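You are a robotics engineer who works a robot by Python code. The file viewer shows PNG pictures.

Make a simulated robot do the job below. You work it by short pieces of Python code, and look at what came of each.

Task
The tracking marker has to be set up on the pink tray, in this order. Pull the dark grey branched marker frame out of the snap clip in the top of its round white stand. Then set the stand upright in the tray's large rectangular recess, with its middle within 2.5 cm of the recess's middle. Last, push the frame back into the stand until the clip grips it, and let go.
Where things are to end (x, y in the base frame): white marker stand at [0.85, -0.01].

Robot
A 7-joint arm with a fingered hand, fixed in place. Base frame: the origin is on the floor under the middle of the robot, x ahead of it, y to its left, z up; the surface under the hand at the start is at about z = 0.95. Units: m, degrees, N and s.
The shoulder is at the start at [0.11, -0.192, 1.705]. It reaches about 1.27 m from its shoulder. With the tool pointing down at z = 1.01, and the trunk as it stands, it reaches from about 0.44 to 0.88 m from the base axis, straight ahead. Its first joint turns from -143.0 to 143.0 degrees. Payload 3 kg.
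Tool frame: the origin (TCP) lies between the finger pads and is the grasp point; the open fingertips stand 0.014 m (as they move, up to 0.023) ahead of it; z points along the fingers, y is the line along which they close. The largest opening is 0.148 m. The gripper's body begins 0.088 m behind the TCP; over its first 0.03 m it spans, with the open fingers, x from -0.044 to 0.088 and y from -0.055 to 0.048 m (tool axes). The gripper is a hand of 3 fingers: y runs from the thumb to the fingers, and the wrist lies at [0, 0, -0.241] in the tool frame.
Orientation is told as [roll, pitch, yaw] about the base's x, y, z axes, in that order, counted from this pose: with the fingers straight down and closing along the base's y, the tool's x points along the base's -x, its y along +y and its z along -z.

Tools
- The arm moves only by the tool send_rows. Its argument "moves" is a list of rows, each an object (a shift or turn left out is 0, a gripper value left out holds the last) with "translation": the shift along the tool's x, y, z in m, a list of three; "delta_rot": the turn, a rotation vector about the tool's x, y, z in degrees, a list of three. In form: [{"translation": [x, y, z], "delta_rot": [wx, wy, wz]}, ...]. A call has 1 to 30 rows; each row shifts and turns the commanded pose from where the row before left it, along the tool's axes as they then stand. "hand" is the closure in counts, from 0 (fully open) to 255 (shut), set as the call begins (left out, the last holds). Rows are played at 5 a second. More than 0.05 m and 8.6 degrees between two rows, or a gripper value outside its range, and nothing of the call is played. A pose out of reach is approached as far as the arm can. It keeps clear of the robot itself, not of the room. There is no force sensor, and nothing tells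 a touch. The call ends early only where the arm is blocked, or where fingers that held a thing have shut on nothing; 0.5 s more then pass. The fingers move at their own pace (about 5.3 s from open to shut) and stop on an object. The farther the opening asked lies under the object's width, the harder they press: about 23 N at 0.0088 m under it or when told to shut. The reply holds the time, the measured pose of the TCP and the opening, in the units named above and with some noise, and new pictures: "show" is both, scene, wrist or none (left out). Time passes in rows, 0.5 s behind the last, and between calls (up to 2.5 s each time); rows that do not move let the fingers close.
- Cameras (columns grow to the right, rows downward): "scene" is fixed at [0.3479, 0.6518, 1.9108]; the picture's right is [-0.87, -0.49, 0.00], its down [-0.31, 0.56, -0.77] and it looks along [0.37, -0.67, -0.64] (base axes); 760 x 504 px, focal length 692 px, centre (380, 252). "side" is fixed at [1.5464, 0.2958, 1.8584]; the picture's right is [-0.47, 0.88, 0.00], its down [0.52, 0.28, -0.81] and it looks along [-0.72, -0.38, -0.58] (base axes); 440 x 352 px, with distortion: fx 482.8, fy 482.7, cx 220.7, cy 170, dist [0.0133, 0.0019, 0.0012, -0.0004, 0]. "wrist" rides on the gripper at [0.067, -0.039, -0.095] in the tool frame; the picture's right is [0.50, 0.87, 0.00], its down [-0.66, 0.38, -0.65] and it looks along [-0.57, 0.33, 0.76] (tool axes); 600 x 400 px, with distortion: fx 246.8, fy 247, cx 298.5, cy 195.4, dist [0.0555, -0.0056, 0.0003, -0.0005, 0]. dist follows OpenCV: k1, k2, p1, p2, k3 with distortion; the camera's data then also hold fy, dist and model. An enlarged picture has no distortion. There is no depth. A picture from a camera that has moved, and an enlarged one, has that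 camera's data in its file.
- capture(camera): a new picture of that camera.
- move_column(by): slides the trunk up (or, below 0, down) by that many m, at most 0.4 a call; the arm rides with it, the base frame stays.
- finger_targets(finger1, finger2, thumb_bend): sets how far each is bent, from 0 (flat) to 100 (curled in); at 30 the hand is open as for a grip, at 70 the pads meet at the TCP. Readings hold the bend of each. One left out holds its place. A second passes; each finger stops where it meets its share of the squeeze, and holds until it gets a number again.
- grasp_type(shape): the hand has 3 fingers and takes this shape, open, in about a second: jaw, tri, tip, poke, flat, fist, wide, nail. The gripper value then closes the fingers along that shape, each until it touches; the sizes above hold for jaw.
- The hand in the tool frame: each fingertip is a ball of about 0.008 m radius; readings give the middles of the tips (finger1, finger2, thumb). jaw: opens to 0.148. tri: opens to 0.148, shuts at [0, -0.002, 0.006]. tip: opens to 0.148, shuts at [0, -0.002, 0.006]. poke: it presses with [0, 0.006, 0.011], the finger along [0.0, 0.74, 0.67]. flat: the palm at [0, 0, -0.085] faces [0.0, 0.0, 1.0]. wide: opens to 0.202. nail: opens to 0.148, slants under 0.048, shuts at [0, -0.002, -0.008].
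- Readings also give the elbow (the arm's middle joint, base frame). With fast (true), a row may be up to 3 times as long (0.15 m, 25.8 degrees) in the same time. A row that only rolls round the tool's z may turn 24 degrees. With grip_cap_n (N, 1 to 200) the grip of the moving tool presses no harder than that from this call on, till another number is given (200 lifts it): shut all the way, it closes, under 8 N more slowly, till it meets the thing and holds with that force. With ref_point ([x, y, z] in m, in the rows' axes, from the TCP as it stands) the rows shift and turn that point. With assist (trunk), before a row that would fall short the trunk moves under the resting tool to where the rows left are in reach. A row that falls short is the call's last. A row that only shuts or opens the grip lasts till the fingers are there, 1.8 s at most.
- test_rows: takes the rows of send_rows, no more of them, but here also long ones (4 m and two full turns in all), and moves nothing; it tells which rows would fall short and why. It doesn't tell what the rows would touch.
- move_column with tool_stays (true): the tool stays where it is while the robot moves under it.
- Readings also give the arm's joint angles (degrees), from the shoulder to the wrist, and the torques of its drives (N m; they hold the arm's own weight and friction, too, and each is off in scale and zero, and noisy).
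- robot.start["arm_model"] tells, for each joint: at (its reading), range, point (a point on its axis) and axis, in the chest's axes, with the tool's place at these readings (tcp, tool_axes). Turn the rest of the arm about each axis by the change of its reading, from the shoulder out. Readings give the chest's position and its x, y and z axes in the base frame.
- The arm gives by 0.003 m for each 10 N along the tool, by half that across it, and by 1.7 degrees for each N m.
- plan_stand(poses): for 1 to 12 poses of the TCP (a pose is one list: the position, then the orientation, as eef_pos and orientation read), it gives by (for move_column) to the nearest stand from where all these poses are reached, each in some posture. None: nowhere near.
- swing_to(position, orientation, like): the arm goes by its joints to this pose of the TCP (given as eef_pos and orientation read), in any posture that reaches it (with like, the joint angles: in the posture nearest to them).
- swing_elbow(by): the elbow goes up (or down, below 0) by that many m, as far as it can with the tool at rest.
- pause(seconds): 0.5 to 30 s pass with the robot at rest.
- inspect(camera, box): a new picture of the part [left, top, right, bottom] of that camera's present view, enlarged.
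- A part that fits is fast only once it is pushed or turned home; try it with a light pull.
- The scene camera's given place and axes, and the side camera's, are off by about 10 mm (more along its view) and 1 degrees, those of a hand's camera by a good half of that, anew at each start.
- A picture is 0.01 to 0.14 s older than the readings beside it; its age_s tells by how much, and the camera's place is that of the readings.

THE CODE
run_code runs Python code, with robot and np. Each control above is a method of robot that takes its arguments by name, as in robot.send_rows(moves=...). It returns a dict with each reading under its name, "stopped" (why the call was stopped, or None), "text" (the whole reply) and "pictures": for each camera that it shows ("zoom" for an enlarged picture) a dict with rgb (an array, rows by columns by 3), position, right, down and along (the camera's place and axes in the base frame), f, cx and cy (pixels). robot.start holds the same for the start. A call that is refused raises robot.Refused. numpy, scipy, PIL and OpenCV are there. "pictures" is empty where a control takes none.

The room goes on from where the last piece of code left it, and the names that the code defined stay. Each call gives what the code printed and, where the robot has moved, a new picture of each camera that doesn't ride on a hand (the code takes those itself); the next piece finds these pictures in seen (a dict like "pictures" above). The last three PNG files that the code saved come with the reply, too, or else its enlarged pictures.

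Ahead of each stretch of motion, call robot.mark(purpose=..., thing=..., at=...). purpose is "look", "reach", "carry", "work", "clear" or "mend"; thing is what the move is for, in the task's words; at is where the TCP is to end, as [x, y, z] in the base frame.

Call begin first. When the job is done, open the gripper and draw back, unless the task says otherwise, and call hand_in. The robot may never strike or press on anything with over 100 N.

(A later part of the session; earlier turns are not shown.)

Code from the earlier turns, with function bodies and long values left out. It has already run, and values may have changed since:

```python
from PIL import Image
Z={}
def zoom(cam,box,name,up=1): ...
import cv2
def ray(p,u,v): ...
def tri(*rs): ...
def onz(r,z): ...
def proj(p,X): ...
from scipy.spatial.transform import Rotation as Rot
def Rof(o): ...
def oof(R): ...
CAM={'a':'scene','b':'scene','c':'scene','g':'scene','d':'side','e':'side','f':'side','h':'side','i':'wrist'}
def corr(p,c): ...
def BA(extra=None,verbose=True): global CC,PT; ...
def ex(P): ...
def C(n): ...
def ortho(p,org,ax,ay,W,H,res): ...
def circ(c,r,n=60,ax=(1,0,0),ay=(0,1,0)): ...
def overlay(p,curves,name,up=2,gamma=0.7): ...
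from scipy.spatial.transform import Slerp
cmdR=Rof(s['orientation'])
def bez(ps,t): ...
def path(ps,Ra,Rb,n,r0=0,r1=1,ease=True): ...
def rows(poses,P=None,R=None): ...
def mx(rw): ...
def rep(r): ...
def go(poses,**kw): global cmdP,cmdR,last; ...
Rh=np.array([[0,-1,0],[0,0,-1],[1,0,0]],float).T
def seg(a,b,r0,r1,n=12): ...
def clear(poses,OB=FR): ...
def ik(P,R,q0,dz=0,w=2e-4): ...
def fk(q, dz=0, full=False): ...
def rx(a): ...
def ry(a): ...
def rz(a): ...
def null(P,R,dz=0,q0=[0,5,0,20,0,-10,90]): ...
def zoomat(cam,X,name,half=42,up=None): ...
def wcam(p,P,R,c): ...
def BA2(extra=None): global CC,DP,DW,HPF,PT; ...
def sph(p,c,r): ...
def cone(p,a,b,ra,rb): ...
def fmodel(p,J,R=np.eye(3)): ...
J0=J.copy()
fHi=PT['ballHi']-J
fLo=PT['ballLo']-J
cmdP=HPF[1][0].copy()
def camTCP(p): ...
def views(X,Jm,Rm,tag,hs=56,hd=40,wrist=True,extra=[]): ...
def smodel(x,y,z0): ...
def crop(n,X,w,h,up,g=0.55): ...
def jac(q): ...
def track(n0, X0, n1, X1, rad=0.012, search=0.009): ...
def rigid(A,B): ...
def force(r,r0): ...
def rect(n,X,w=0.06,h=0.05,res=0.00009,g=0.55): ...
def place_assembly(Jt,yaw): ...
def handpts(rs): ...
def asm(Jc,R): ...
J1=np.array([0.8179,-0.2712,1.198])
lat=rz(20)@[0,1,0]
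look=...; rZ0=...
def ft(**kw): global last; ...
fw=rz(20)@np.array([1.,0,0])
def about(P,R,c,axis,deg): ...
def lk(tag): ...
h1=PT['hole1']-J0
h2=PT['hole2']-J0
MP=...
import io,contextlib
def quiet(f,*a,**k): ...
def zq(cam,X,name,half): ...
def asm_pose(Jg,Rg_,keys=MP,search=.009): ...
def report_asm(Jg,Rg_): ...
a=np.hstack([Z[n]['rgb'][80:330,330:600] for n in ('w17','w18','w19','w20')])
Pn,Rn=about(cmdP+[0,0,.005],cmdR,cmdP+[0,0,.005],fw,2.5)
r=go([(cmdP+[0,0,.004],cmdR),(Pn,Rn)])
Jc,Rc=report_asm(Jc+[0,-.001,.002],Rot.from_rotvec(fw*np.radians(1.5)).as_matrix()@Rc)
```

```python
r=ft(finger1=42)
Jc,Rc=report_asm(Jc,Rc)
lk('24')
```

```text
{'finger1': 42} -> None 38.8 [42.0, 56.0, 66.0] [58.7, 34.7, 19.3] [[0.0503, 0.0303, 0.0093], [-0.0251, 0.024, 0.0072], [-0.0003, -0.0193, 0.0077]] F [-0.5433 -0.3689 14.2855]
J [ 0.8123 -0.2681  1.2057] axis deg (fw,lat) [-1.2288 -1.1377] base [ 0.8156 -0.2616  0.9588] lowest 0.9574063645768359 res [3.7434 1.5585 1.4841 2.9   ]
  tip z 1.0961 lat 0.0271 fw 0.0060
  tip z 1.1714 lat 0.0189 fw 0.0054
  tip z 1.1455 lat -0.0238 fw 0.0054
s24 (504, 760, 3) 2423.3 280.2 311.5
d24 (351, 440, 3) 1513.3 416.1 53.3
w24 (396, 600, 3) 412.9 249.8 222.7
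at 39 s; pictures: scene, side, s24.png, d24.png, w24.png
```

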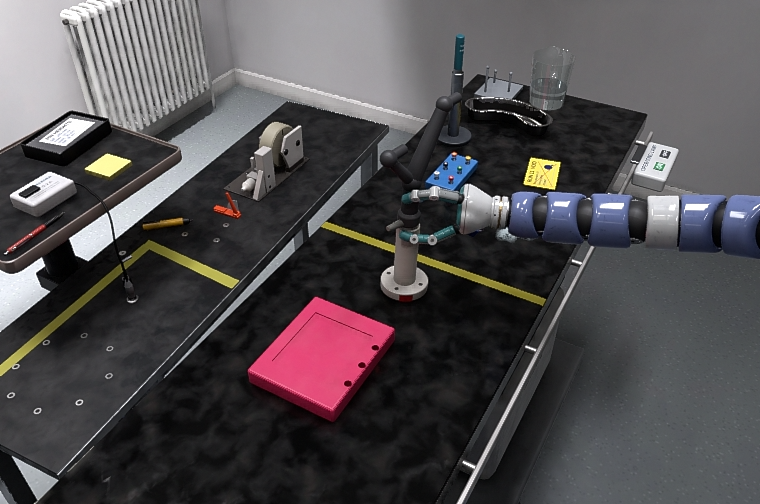

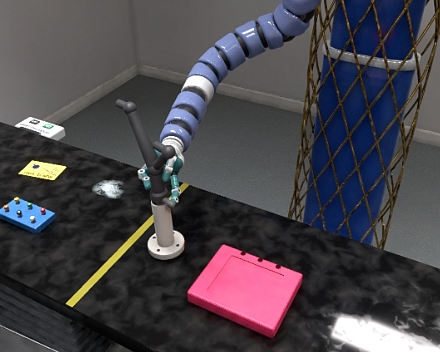

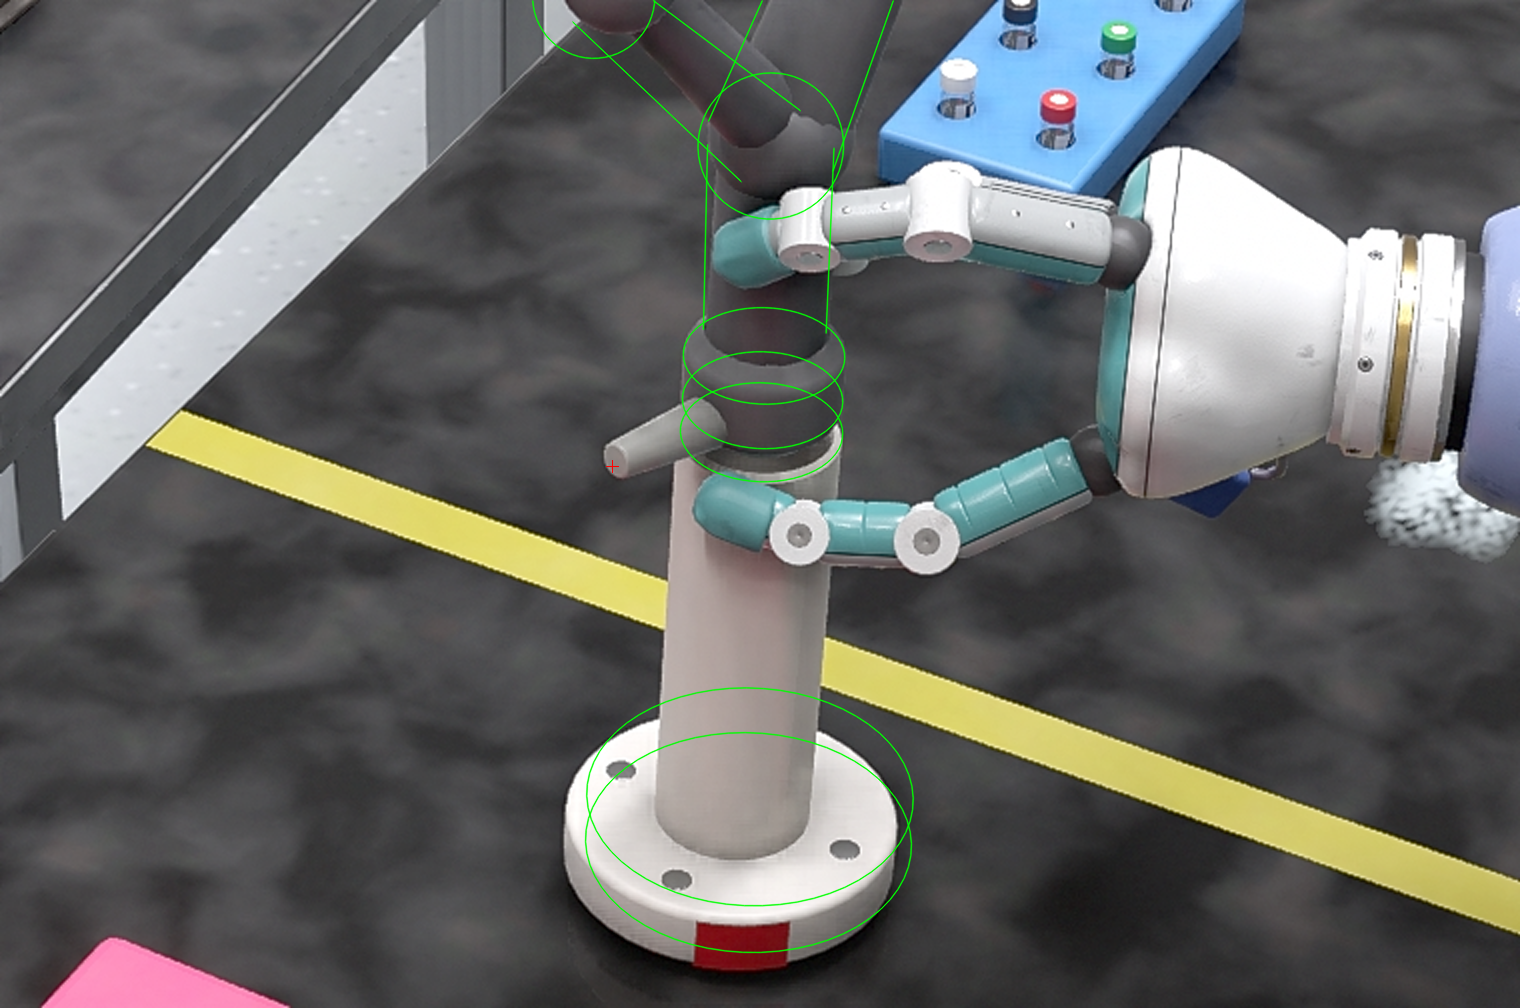

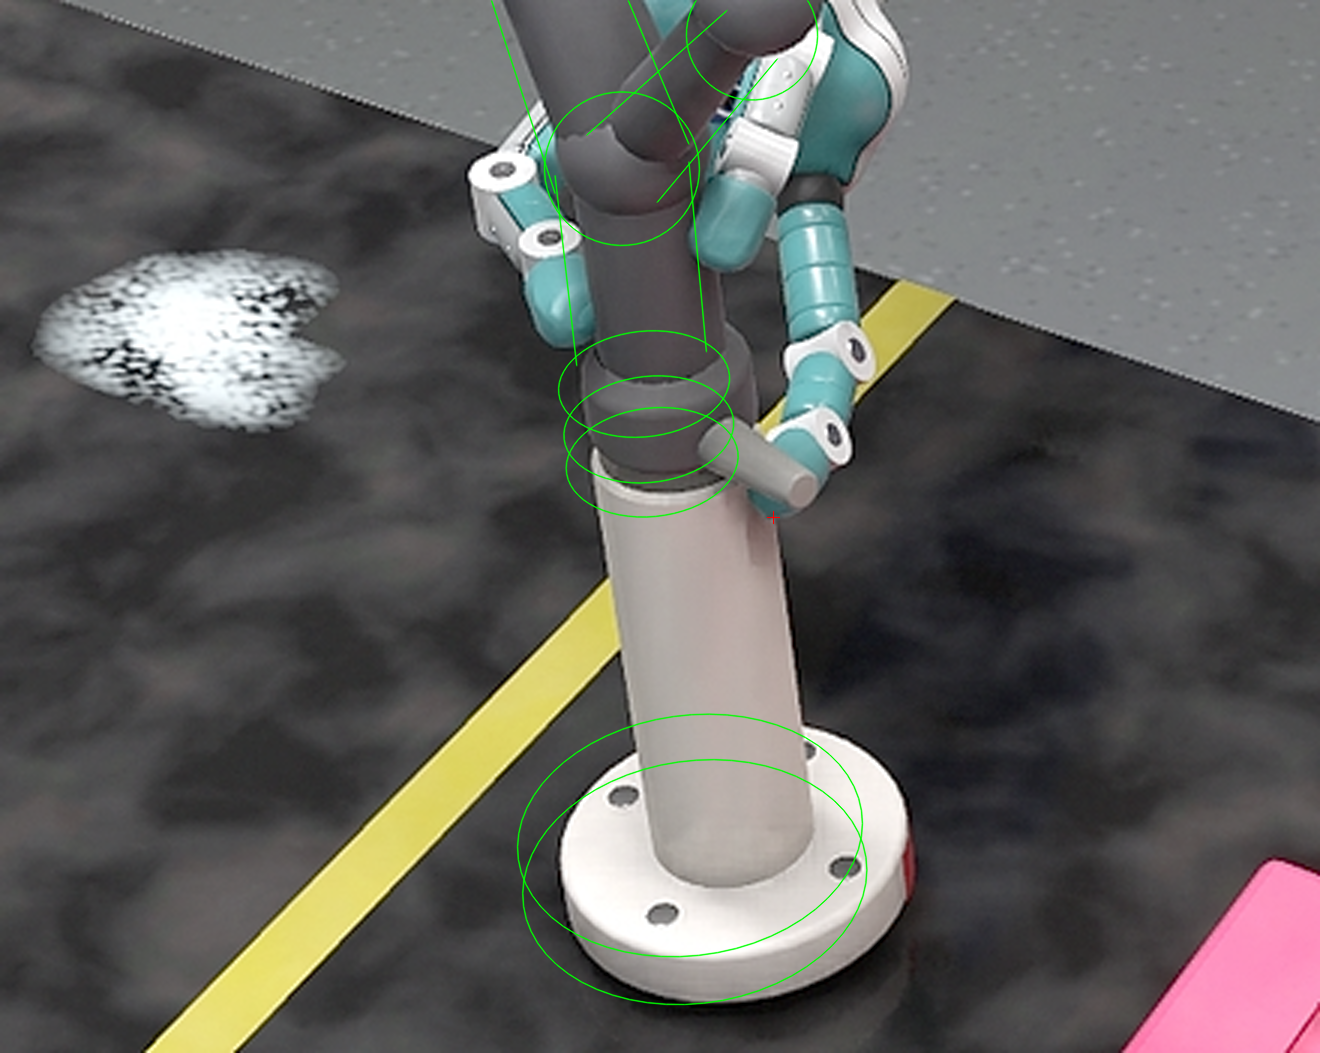

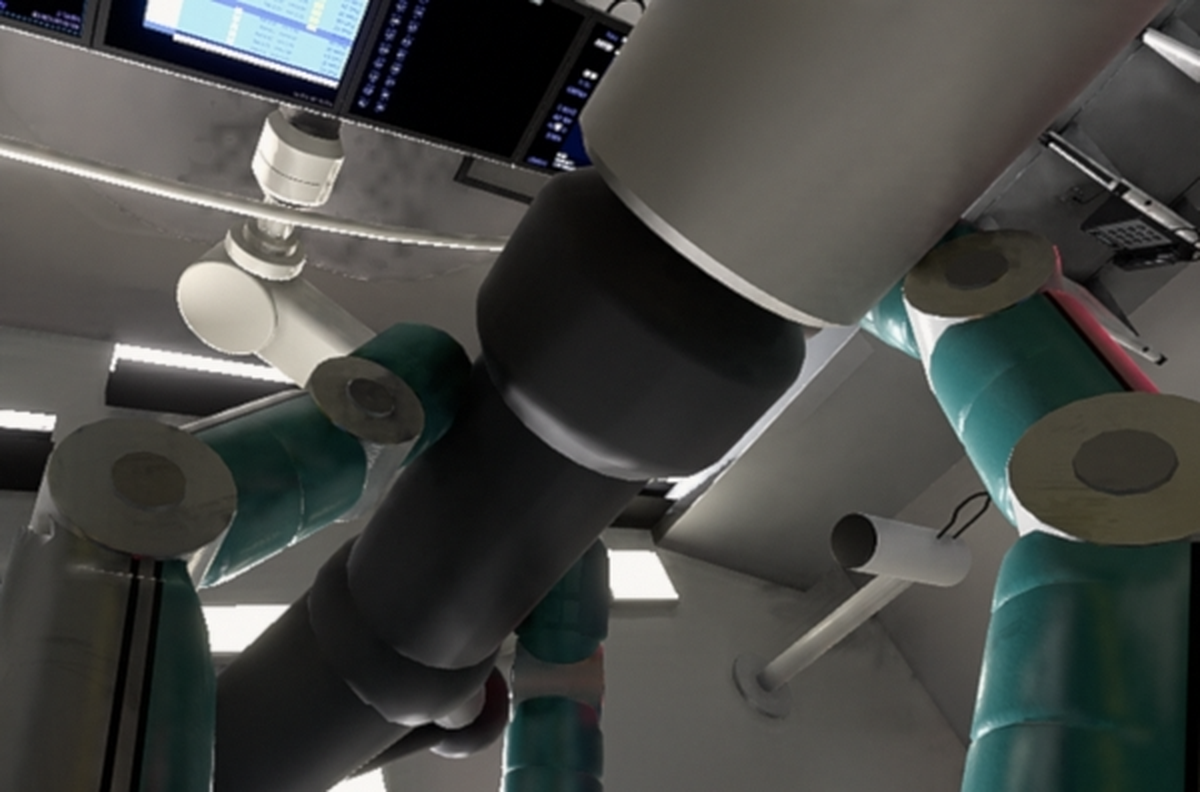

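```python
Z['S1']=seen['scene'];CAM['S1']='scene';Z['D1']=seen['side'];CAM['D1']='side'
zoom('scene',[490,255,630,375],'s25',2);CAM['s25']='scene'
zoom('side',[130,150,260,240],'d25',3);CAM['d25']='side'
ims=[]
for n in ('S0','D0'):
    im=ortho(C(n),[0.68,0.15,0.951],[0,-1,0],[-1,0,0],1500,440,0.0005);im=(255*(im/255.)**.6).astype(np.uint8).copy()
    for y in np.arange(0.1,-0.61,-0.1):
        c=int(round((0.15-y)*2000));cv2.line(im,(c,0),(c,30),(0,255,0),1);cv2.putText(im,'%.1f'%y,(c+2,12),0,0.45,(255,255,0))
    for x in np.arange(0.66,0.47,-0.02):
        r_=int(round((0.68-x)*2000));cv2.line(im,(0,r_),(60,r_),(0,255,0),1);cv2.line(im,(900,r_),(920,r_),(0,255,0),1);cv2.putText(im,'%.2f'%x,(2,r_-2),0,0.45,(255,255,0))
    ims.append(im)
Image.fromarray(np.vstack(ims)).save('o.png')
```

```text
s25 (504, 760, 3) 2907.9 -376.0 -12.6
d25 (351, 440, 3) 1635.1 306.9 90.7
at 39 s; pictures: s25.png, d25.png, o.png
```

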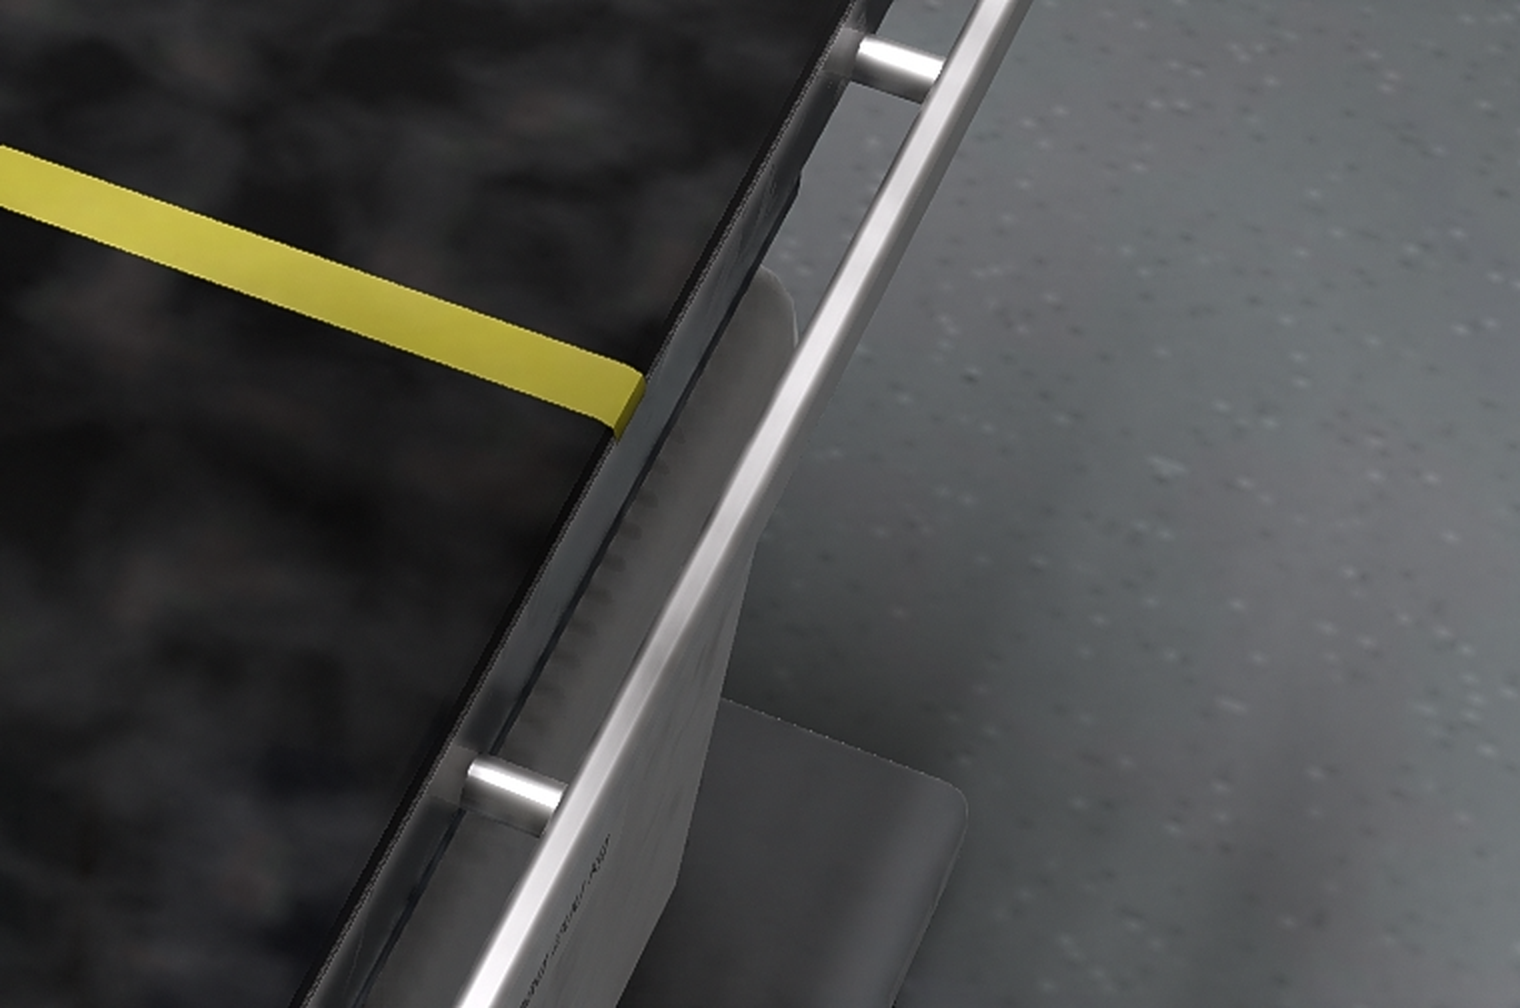

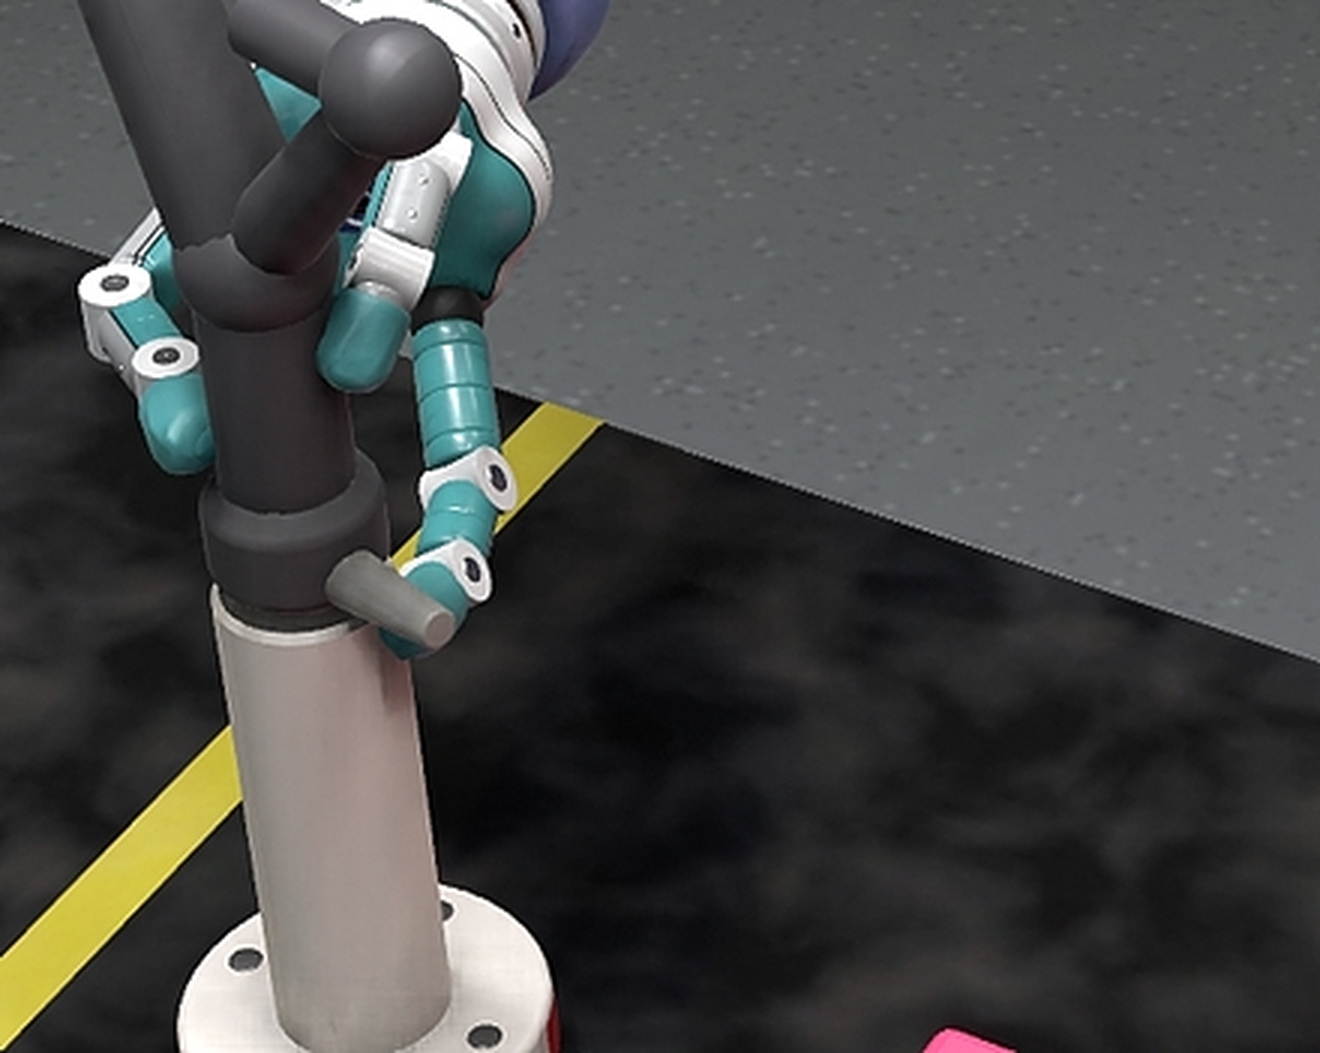

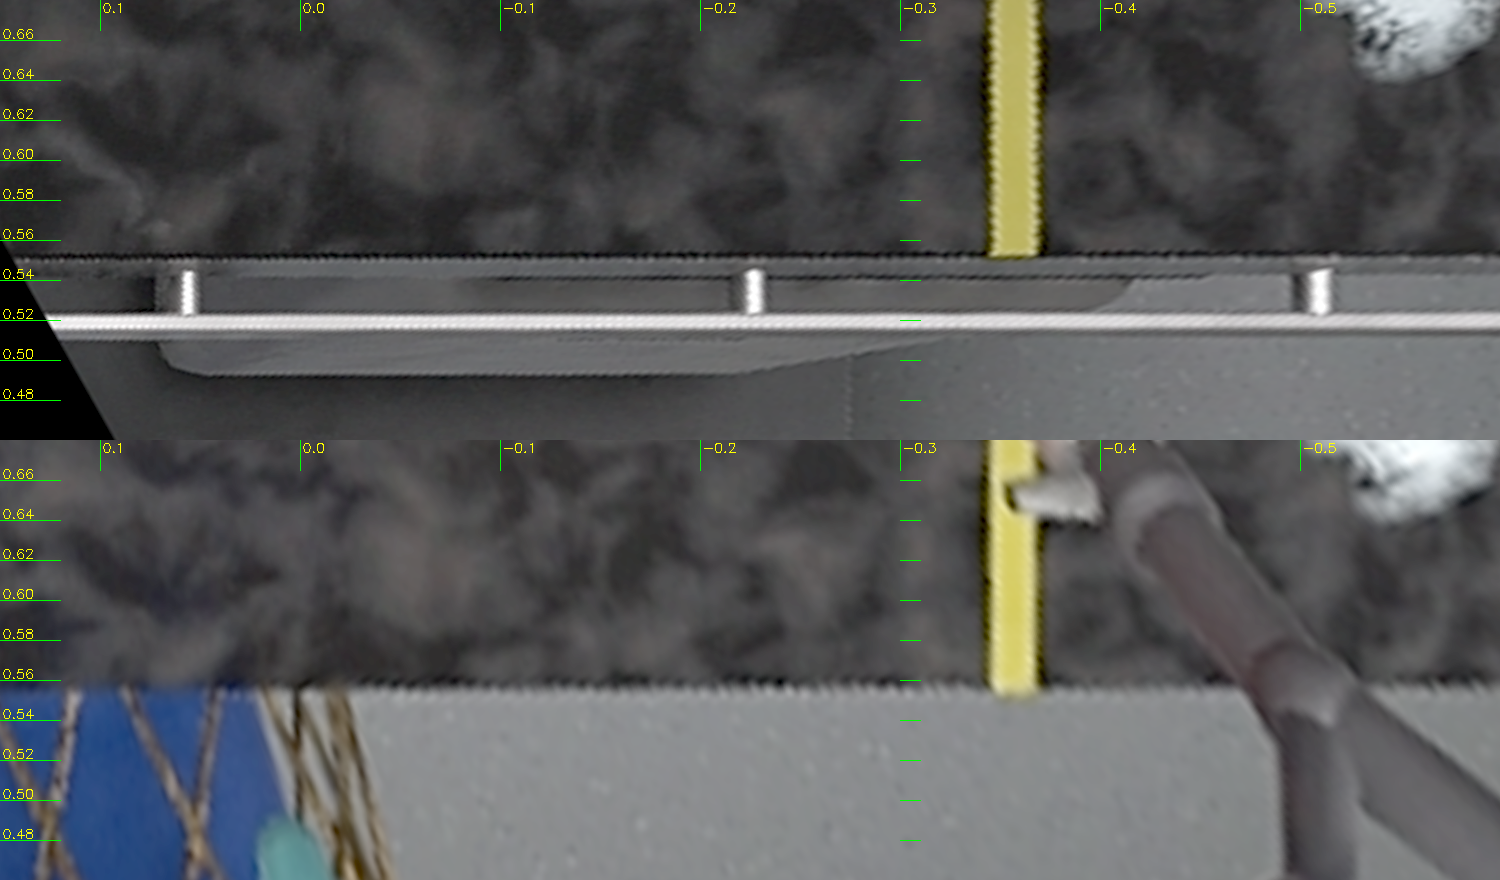

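```python
Jc,Rc=report_asm(Jc,Rot.from_rotvec(fw*np.radians(1.2)).as_matrix()@Rc)
ax=Rc[:,2];rv=np.cross(ax,[0,0,1]);M=Rot.from_rotvec(rv).as_matrix()
base=Jc-0.247*ax
Pn=cmdP.copy();Rn=M@cmdR;bz=(cmdP+M@(base-cmdP))
print(bz)
Pn2=Pn-[0,0,bz[2]-0.951+0.0012]
robot.mark(purpose='mend',thing='white marker stand',at=[float(a) for a in Pn2])
r=go(path([cmdP,Pn2],cmdR,Rn,4,0,0.6));F=force(r,rZ0);print('F',F)
Jc,Rc=report_asm(np.r_[bz[:2],1.198],M@Rc)
if F[2]<11:
    r=go([(cmdP,cmdR)],hand=55);print(r['shape'])
    Jc,Rc=report_asm(Jc,Rc)
print(Rot.from_matrix(Rc).as_euler('xyz',degrees=True))
```

```text
J [ 0.8138 -0.2695  1.2028] axis deg (fw,lat) [-1.5377 -2.6509] base [ 0.8162 -0.2565  0.9562] lowest 0.9536616676858217 res [0.0993 0.303  0.607  0.3366]
  tip z 1.0982 lat 0.0263 fw 0.0046
  tip z 1.1737 lat 0.0201 fw 0.0044
  tip z 1.1489 lat -0.0232 fw 0.0043
[ 0.8143 -0.2669  0.9557]
stopped None
clock 40.1
eef_pos [0.8114, -0.2704, 1.1478]
orientation [4.0, -88.6, 16.1]
finger_gap 0.0546
bend [42.0, 56.0, 66.0]
fingertips [[0.0498, 0.031, 0.0103], [-0.025, 0.0251, 0.0055], [-0.0005, -0.0179, 0.0064]]
joint angles [-18.3, -3.1, 34.2, 20.8, 30.0, 4.4, -51.3]
joint torques [1.23, 14.62, 13.08, 4.29, 0.45, 3.8, -0.02]
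err mm [-2.1491  0.5412 -0.8061] deg [ 0.2822 -0.0468  0.1304]
F [-3.1557 -2.1034 10.7165]
J [ 0.8135 -0.2663  1.1979] axis deg (fw,lat) [-0.1029 -0.1419] base [ 0.8137 -0.2656  0.9509] lowest 0.9507960538805722 res [0.2779 0.356  0.7463 0.1967]
  tip z 1.0978 lat 0.0274 fw 0.0064
  tip z 1.1727 lat 0.0216 fw 0.0036
  tip z 1.1482 lat -0.0215 fw 0.0039
stopped None
clock 41.6
eef_pos [0.8113, -0.2707, 1.1477]
orientation [4.0, -88.6, 16.2]
finger_gap 0.1283
bend [30.0, 38.0, 37.0]
fingertips [[0.0715, 0.0403, 0.0059], [-0.0561, 0.0337, 0.0065], [0.0005, -0.0664, 0.0063]]
joint angles [-18.4, -3.1, 34.3, 20.8, 30.0, 4.4, -51.3]
joint torques [-0.02, 9.86, 10.33, 1.72, 0.21, 1.07, -0.02]
err mm [-2.2491  0.2412 -0.9061] deg [ 0.2822 -0.0465  0.2304]
jaw
J [ 0.8133 -0.266   1.1978] axis deg (fw,lat) [-0.0402  0.0409] base [ 0.8136 -0.2661  0.9508] lowest 0.9507091804663635 res [0.2275 0.3447 0.7239 0.2343]
  tip z 1.0764 lat 0.0365 fw 0.0014
  tip z 1.2039 lat 0.0296 fw 0.0052
  tip z 1.1471 lat -0.0704 fw 0.0039
[ -0.0078  -0.0568 -17.6137]
at 42 s; pictures: scene, side, 196_zoom.png, 197_zoom.png, 198_zoom.png
```

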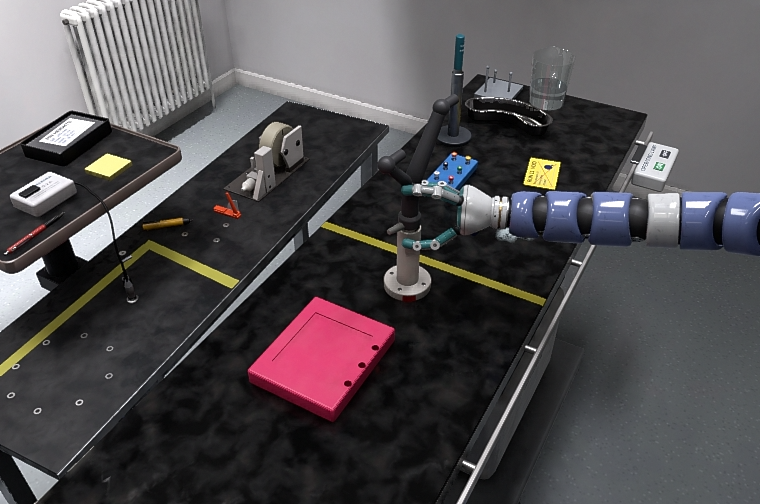

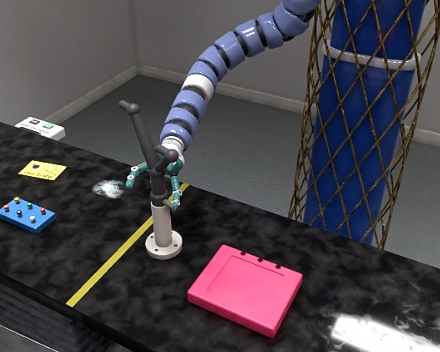

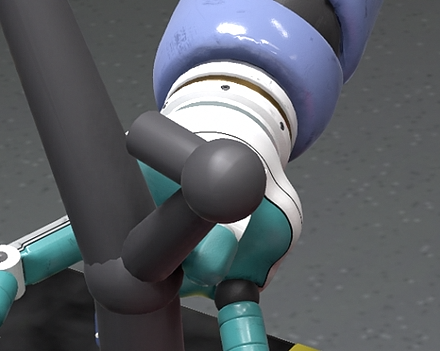

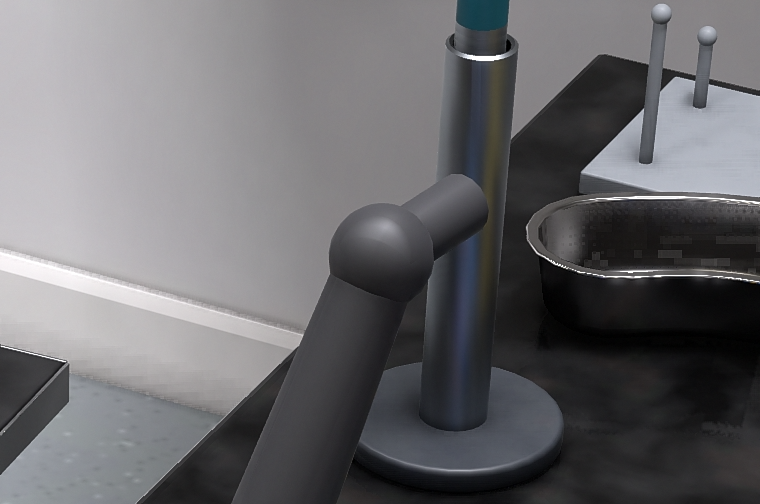

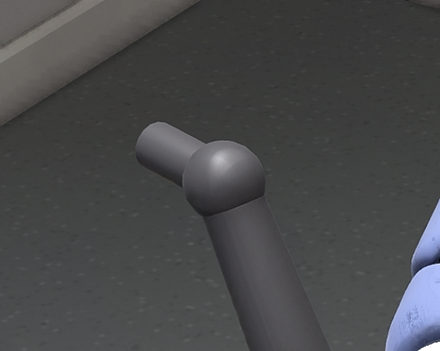

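```python
J2=np.array([0.8135,-0.266,1.198]);Y2=-17.6
Rj=rz(Y2)@Rh@rz(-90)
Pj=np.array([J2[0],J2[1],1.051])+0.006*Rj[:,1]+0.001*Rj[:,2]
HD=handpts([.082,.066,.066])
def rollpath(Ra_,Rb_,ts,sign=1):
    # tool z by the shortest turn, plus a roll of the given sign
    sw=Rot.align_vectors([Rb_[:,2]],[Ra_[:,2]])[0].as_rotvec()
    Rm=Rot.from_rotvec(sw).as_matrix()@Ra_;a=np.degrees(np.arctan2((Rm.T@Rb_)[1,0],(Rm.T@Rb_)[0,0]))
    if sign*a<0 and abs(a)>90: a+=360*sign
    return [Rot.from_rotvec(sw*t).as_matrix()@Ra_@rz(a*t) for t in ts],a
Pa=cmdP-0.035*fw+0.005*lat
n=16;ts=np.arange(1,n+1)/n
Rs,a=rollpath(cmdR,Rj,0.3*ts+0.7*ts*ts*(3-2*ts));print(a)
def dens(poses,P,R,dm=0.03,am_=8.0):
    out=[]
    for p,r_ in poses:
        k=int(np.ceil(max(np.linalg.norm(p-P)/dm,np.degrees(Rot.from_matrix(R.T@r_).magnitude())/am_,1)))
        out+=path([P,p],R,r_,k,ease=False);P,R=p,r_
    return out
n=23;ts=np.arange(1,n+1)/n
Rs,a=rollpath(cmdR,Rj,ts)
Pp=Pj-0.055*Rj[:,2]+0.003*Rj[:,1]
pb=[(cmdP-0.012*fw+0.004*lat,cmdR),(Pa,cmdR)]+[(bez([Pa,Pa-0.06*fw,Pp-0.05*Rj[:,2]+[0,0,.04],Pp],t),R_) for t,R_ in zip(ts,Rs)]+[(Pj-d*Rj[:,2]+l_*Rj[:,1],Rj) for d,l_ in ((.037,.003),(.02,.003),(.008,.002),(0,0))]
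print(len(pb),mx(rows(pb)));print(clear(pb,asm(J2,rz(Y2))))
HD=handpts([.066]*3);print(clear(pb,asm(J2,rz(Y2))))
print(robot.test_rows(moves=rows(pb))['text'])
YL=-0.39
Rlay=ry(90)@Rh@rz(-90);Play=np.array([0.63,YL-0.006,0.972])
Rl1=ry(92)@rx(-9.8)@Rh@rz(-120);Pl1=np.array([0.786,YL,0.974])
Rs1=ry(90)@Rh@rz(-120);Ru1=Rh@rz(-120);Rg1=rx(-9.8)@Ru1
up=np.array([0,0,1.])
sl=Slerp([0,1],Rot.from_matrix([Rj,Rlay]))
seq=[pb[1],pb[9],pb[17],pb[24],pb[-1],(np.array([.76,-.31,1.07]),sl(.4).as_matrix()),(Play+.04*up,Rlay),(Play,Rlay),(Play+.05*up,Rlay),(Pl1+.05*up,Rl1),(Pl1,Rl1),(Pl1+[.06,0,0],Rl1),(Pl1+[.06,0,.05],Rl1),(Play+.05*up,Rs1),(Play,Rs1),(Play+.04*up,Rs1),(np.array([.74,-.25,1.09]),ry(45)@Ru1),(np.array([.85,-.011,1.09]),Ru1),(np.array([.85,-.011,1.07]),Ru1),(np.array([.79,-.011,1.08]),Ru1),(np.array([.78,-.2,1.09]),ry(45)@Ru1),(Pl1+[.06,0,.05],Rl1)]
print(robot.test_rows(moves=rows(seq))['text'])
def armlow(q):
    ps=fk(np.array(q,float),0,True)[2];pts=np.vstack([np.linspace(a,b,8) for a,b in zip(ps[:-1],ps[1:])])[:-8]
    d=np.hypot(np.maximum(0.552-pts[:,0],0),pts[:,2]-0.951);return d.min()
for j3 in (-36,-20,0,20,36):
    q,e=ik(*pb[23],np.array([10,-4,j3,24,0,-5,50.]),w=3e-3);print(q.round(1),round(e,3),armlow(q).round(3))
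```

```text
180.6743013893477
29 (np.float64(0.02302172886644284), np.float64(8.023369583944177))
[0.006, 0.017, 0.018, 0.019, 0.022, 0.025, 0.031, 0.037, 0.045, 0.049, 0.048, 0.048, 0.048, 0.048, 0.049, 0.05, 0.052, 0.053, 0.051, 0.047, 0.043, 0.04, 0.037, 0.037, 0.033, 0.021, 0.013, 0.01, 0.008]
[0.003, 0.016, 0.018, 0.019, 0.022, 0.025, 0.031, 0.037, 0.045, 0.049, 0.048, 0.048, 0.048, 0.048, 0.049, 0.05, 0.052, 0.053, 0.049, 0.044, 0.039, 0.036, 0.033, 0.033, 0.033, 0.021, 0.013, 0.01, 0.008]
every row is in reach
fingertips at the last pose, as now bent (base frame): [[0.806, -0.307, 1.11], [0.806, -0.305, 0.994], [0.836, -0.211, 1.051]]
every row is in reach
fingertips at the last pose, as now bent (base frame): [[0.912, -0.379, 1.016], [0.821, -0.452, 1.019], [0.802, -0.339, 1.019]]
[ 12.5  -2.9 -11.6  24.    2.8   1.1  56.3] 0.024 0.112
[ 12.3  -2.9 -11.3  24.    4.2   1.1  55.7] 0.013 0.111
[ 12.   -2.8 -10.9  24.    5.9   1.2  54.8] 0.01 0.11
[ 11.8  -2.8 -10.4  24.    7.7   1.2  53.9] 0.024 0.109
[ 11.6  -2.8 -10.1  23.9   9.2   1.2  53. ] 0.036 0.109
at 42 s; pictures: scene, side
```

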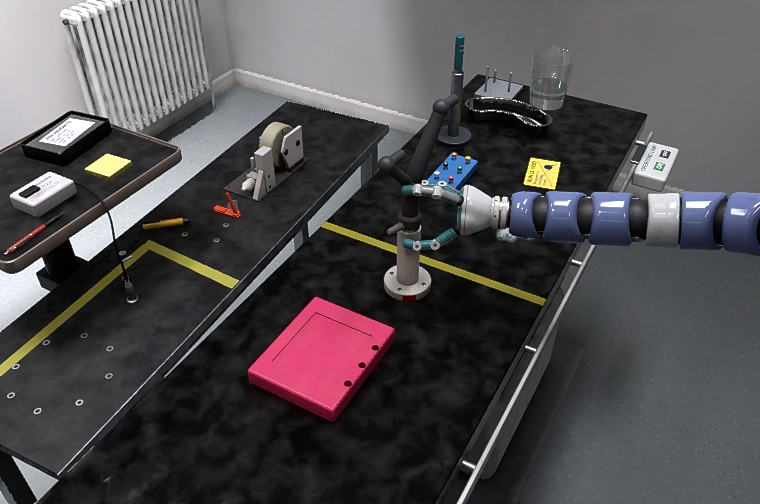

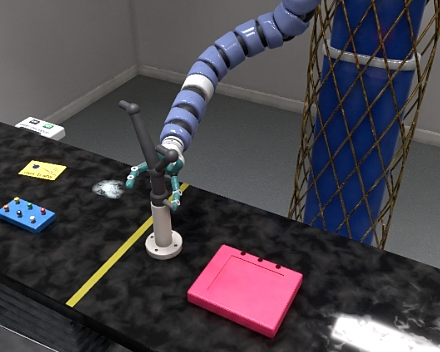

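```python
HD=handpts([.082,.066,.066])
zl=[round(float(((p+HD[:,:3]@r_.T)[:,2]-HD[:,3]).min()),3) for p,r_ in pb];print(min(zl))
if min(zl)>0.965:
    robot.mark(purpose='mend',thing='white marker stand',at=[float(a) for a in Pj])
    r=go(pb,hand=55,show='wrist');rJ0=r
    fw=Rj[:,2].copy();lat=rz(Y2)@np.array([0,1.,0])
    look('26',[0.80,-0.26,1.05],56,40,Jm=J2,Rm=rz(Y2),wrist=True)
```

```text
0.978
stopped None
clock 48.6
eef_pos [0.8109, -0.2714, 1.0515]
orientation [25.9, 89.8, -171.7]
finger_gap 0.1176
bend [38.0, 39.0, 38.0]
fingertips [[0.0576, 0.0343, 0.006], [-0.0568, 0.0327, 0.0063], [0.0005, -0.0664, 0.0063]]
joint angles [3.1, 0.4, -3.8, 21.6, 73.3, 5.1, 9.3]
joint torques [0.53, 12.41, -0.64, 5.82, -0.36, 0.47, -0.05]
err mm [-1.739   0.6215  0.5   ] deg [-0.0289  0.1979  0.    ]
s26 (504, 760, 3) 3113.6 233.8 252.0
d26 (351, 440, 3) 2118.9 459.6 -21.9
code7:23: RuntimeWarning: invalid value encountered in cast
  else: cv2.polylines(im,[np.round(uv*16).astype(np.int32)],False,(0,255,0),1,cv2.LINE_AA,4)
at 49 s; pictures: scene, side, s26.png, d26.png, w26.png
```

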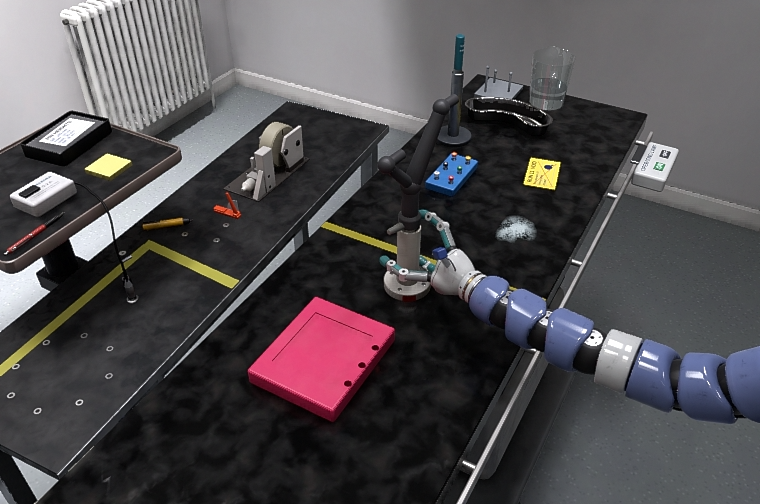

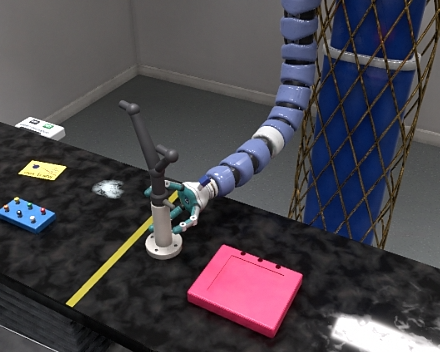

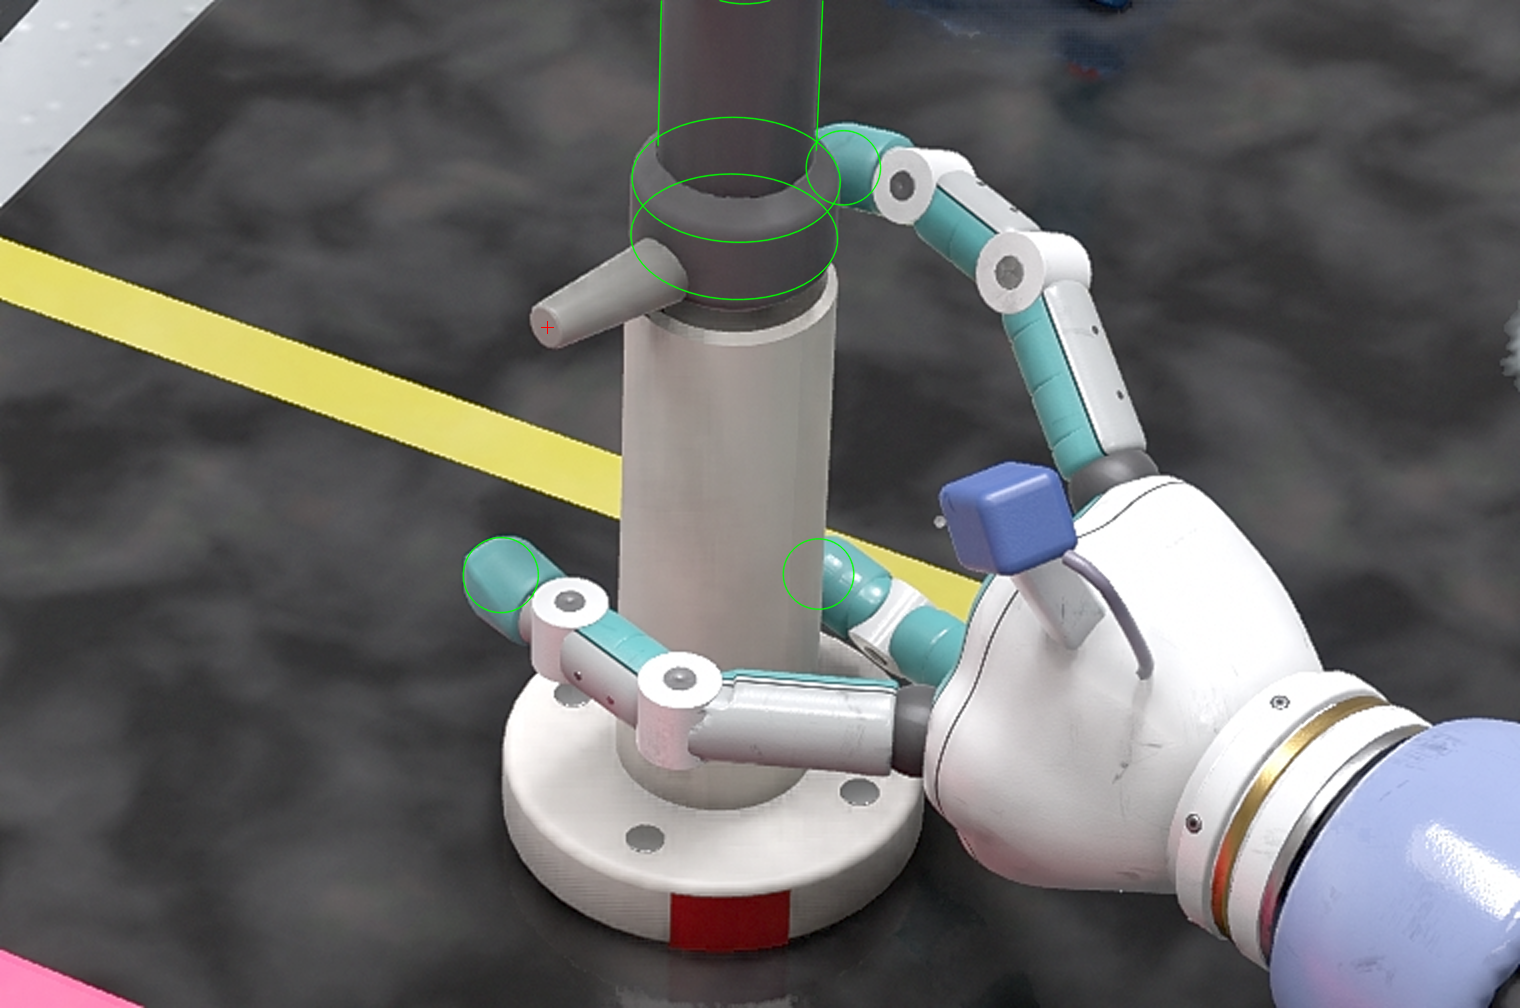

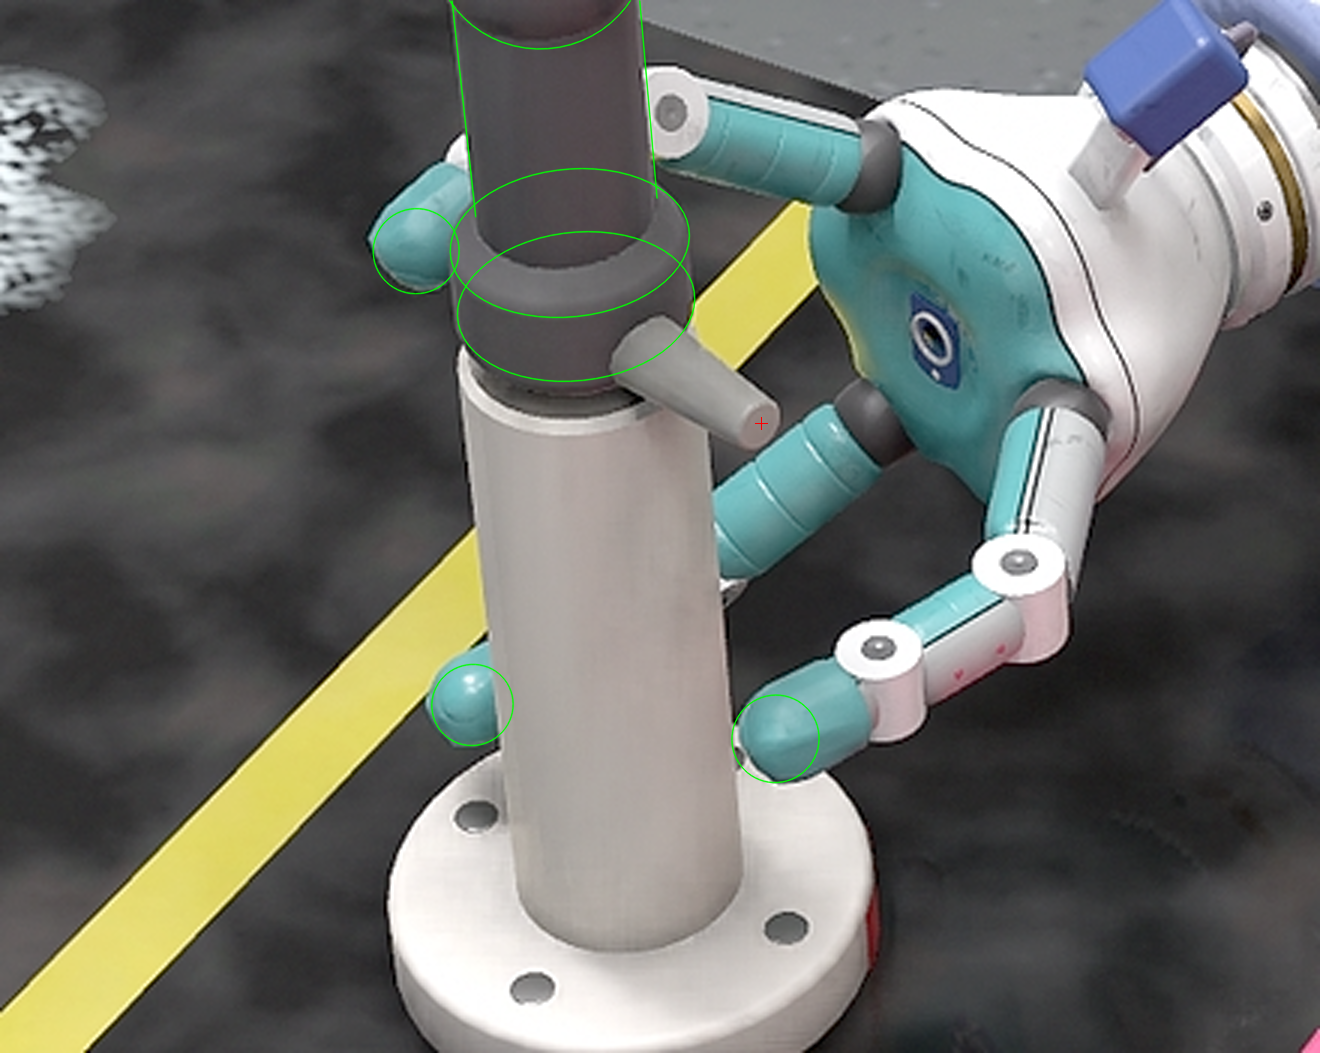

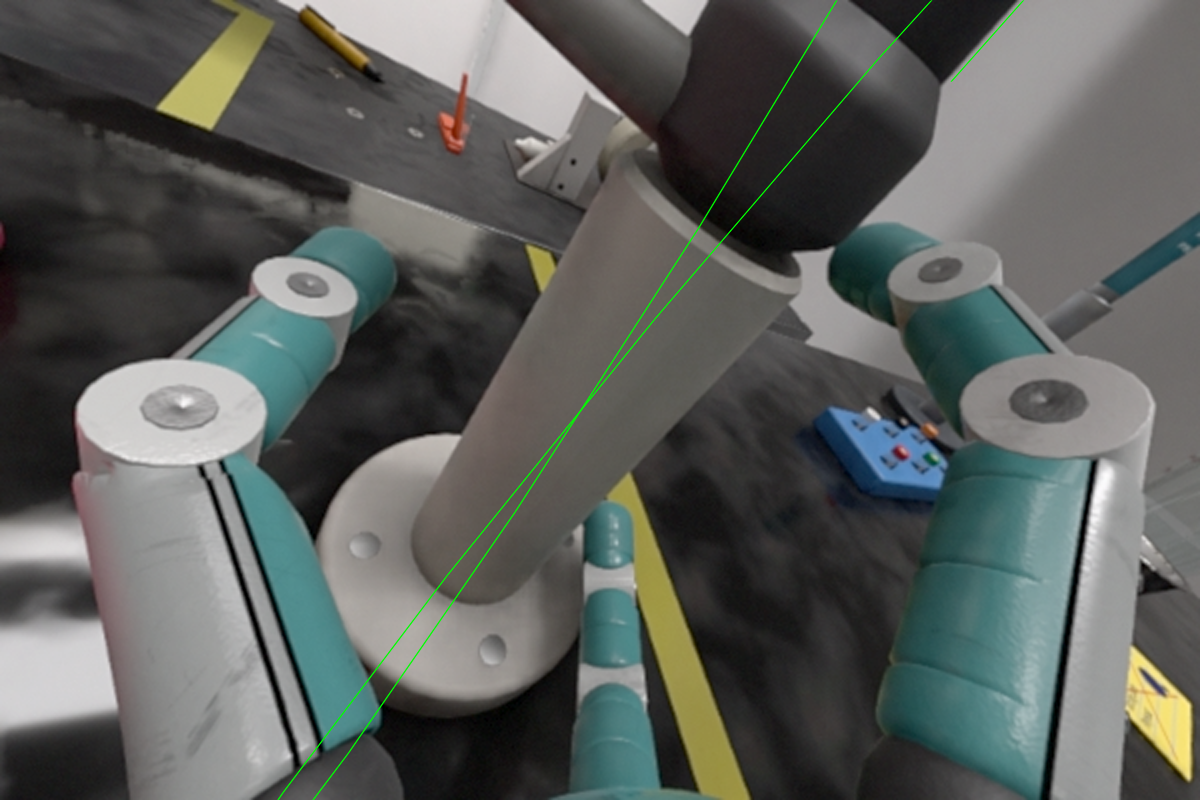

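```python
r=go([(cmdP,cmdR)]*5,hand=255);print(force(r,rJ0))
Jc,Rc=report_asm(J2,rz(Y2))
look('27',[0.80,-0.26,1.05],56,40,Jm=J2,Rm=rz(Y2),tips=False)
p=robot.capture(camera='wrist')['pictures']['wrist'];Z['w27']=p;CAM['w27']='wrist';overlay(p,[],'w27.png',2)
```

```text
stopped None
clock 54.6
eef_pos [0.8113, -0.2714, 1.0514]
orientation [-61.7, 89.6, 100.8]
finger_gap 0.0446
bend [66.0, 75.0, 48.0]
fingertips [[0.0168, 0.0083, 0.0012], [0.0085, 0.0042, 0.0037], [-0.0004, -0.0472, 0.0052]]
joint angles [3.1, 0.4, -3.8, 21.6, 73.5, 5.1, 9.5]
joint torques [0.18, 13.35, 0.23, 7.04, -0.89, 1.81, -0.38]
err mm [-1.339   0.6215  0.4   ] deg [0.393  0.0746 0.1   ]
[-2.1719 -0.1934  2.6634]
J [ 0.8104 -0.2608  1.2001] axis deg (fw,lat) [ 0.1441 -1.067 ] base [ 0.8112 -0.2563  0.9532] lowest 0.9522782464413501 res [2.0305 4.2745 6.9056 4.1152]
  tip z 1.0664 lat -0.0203 fw 0.0066
  tip z 1.0580 lat -0.0163 fw 0.0091
  tip z 1.0485 lat 0.0349 fw 0.0105
s27 (504, 760, 3) 3113.6 233.8 252.0
d27 (351, 440, 3) 2118.9 459.6 -21.9
at 55 s; pictures: scene, side, s27.png, d27.png, w27.png
```

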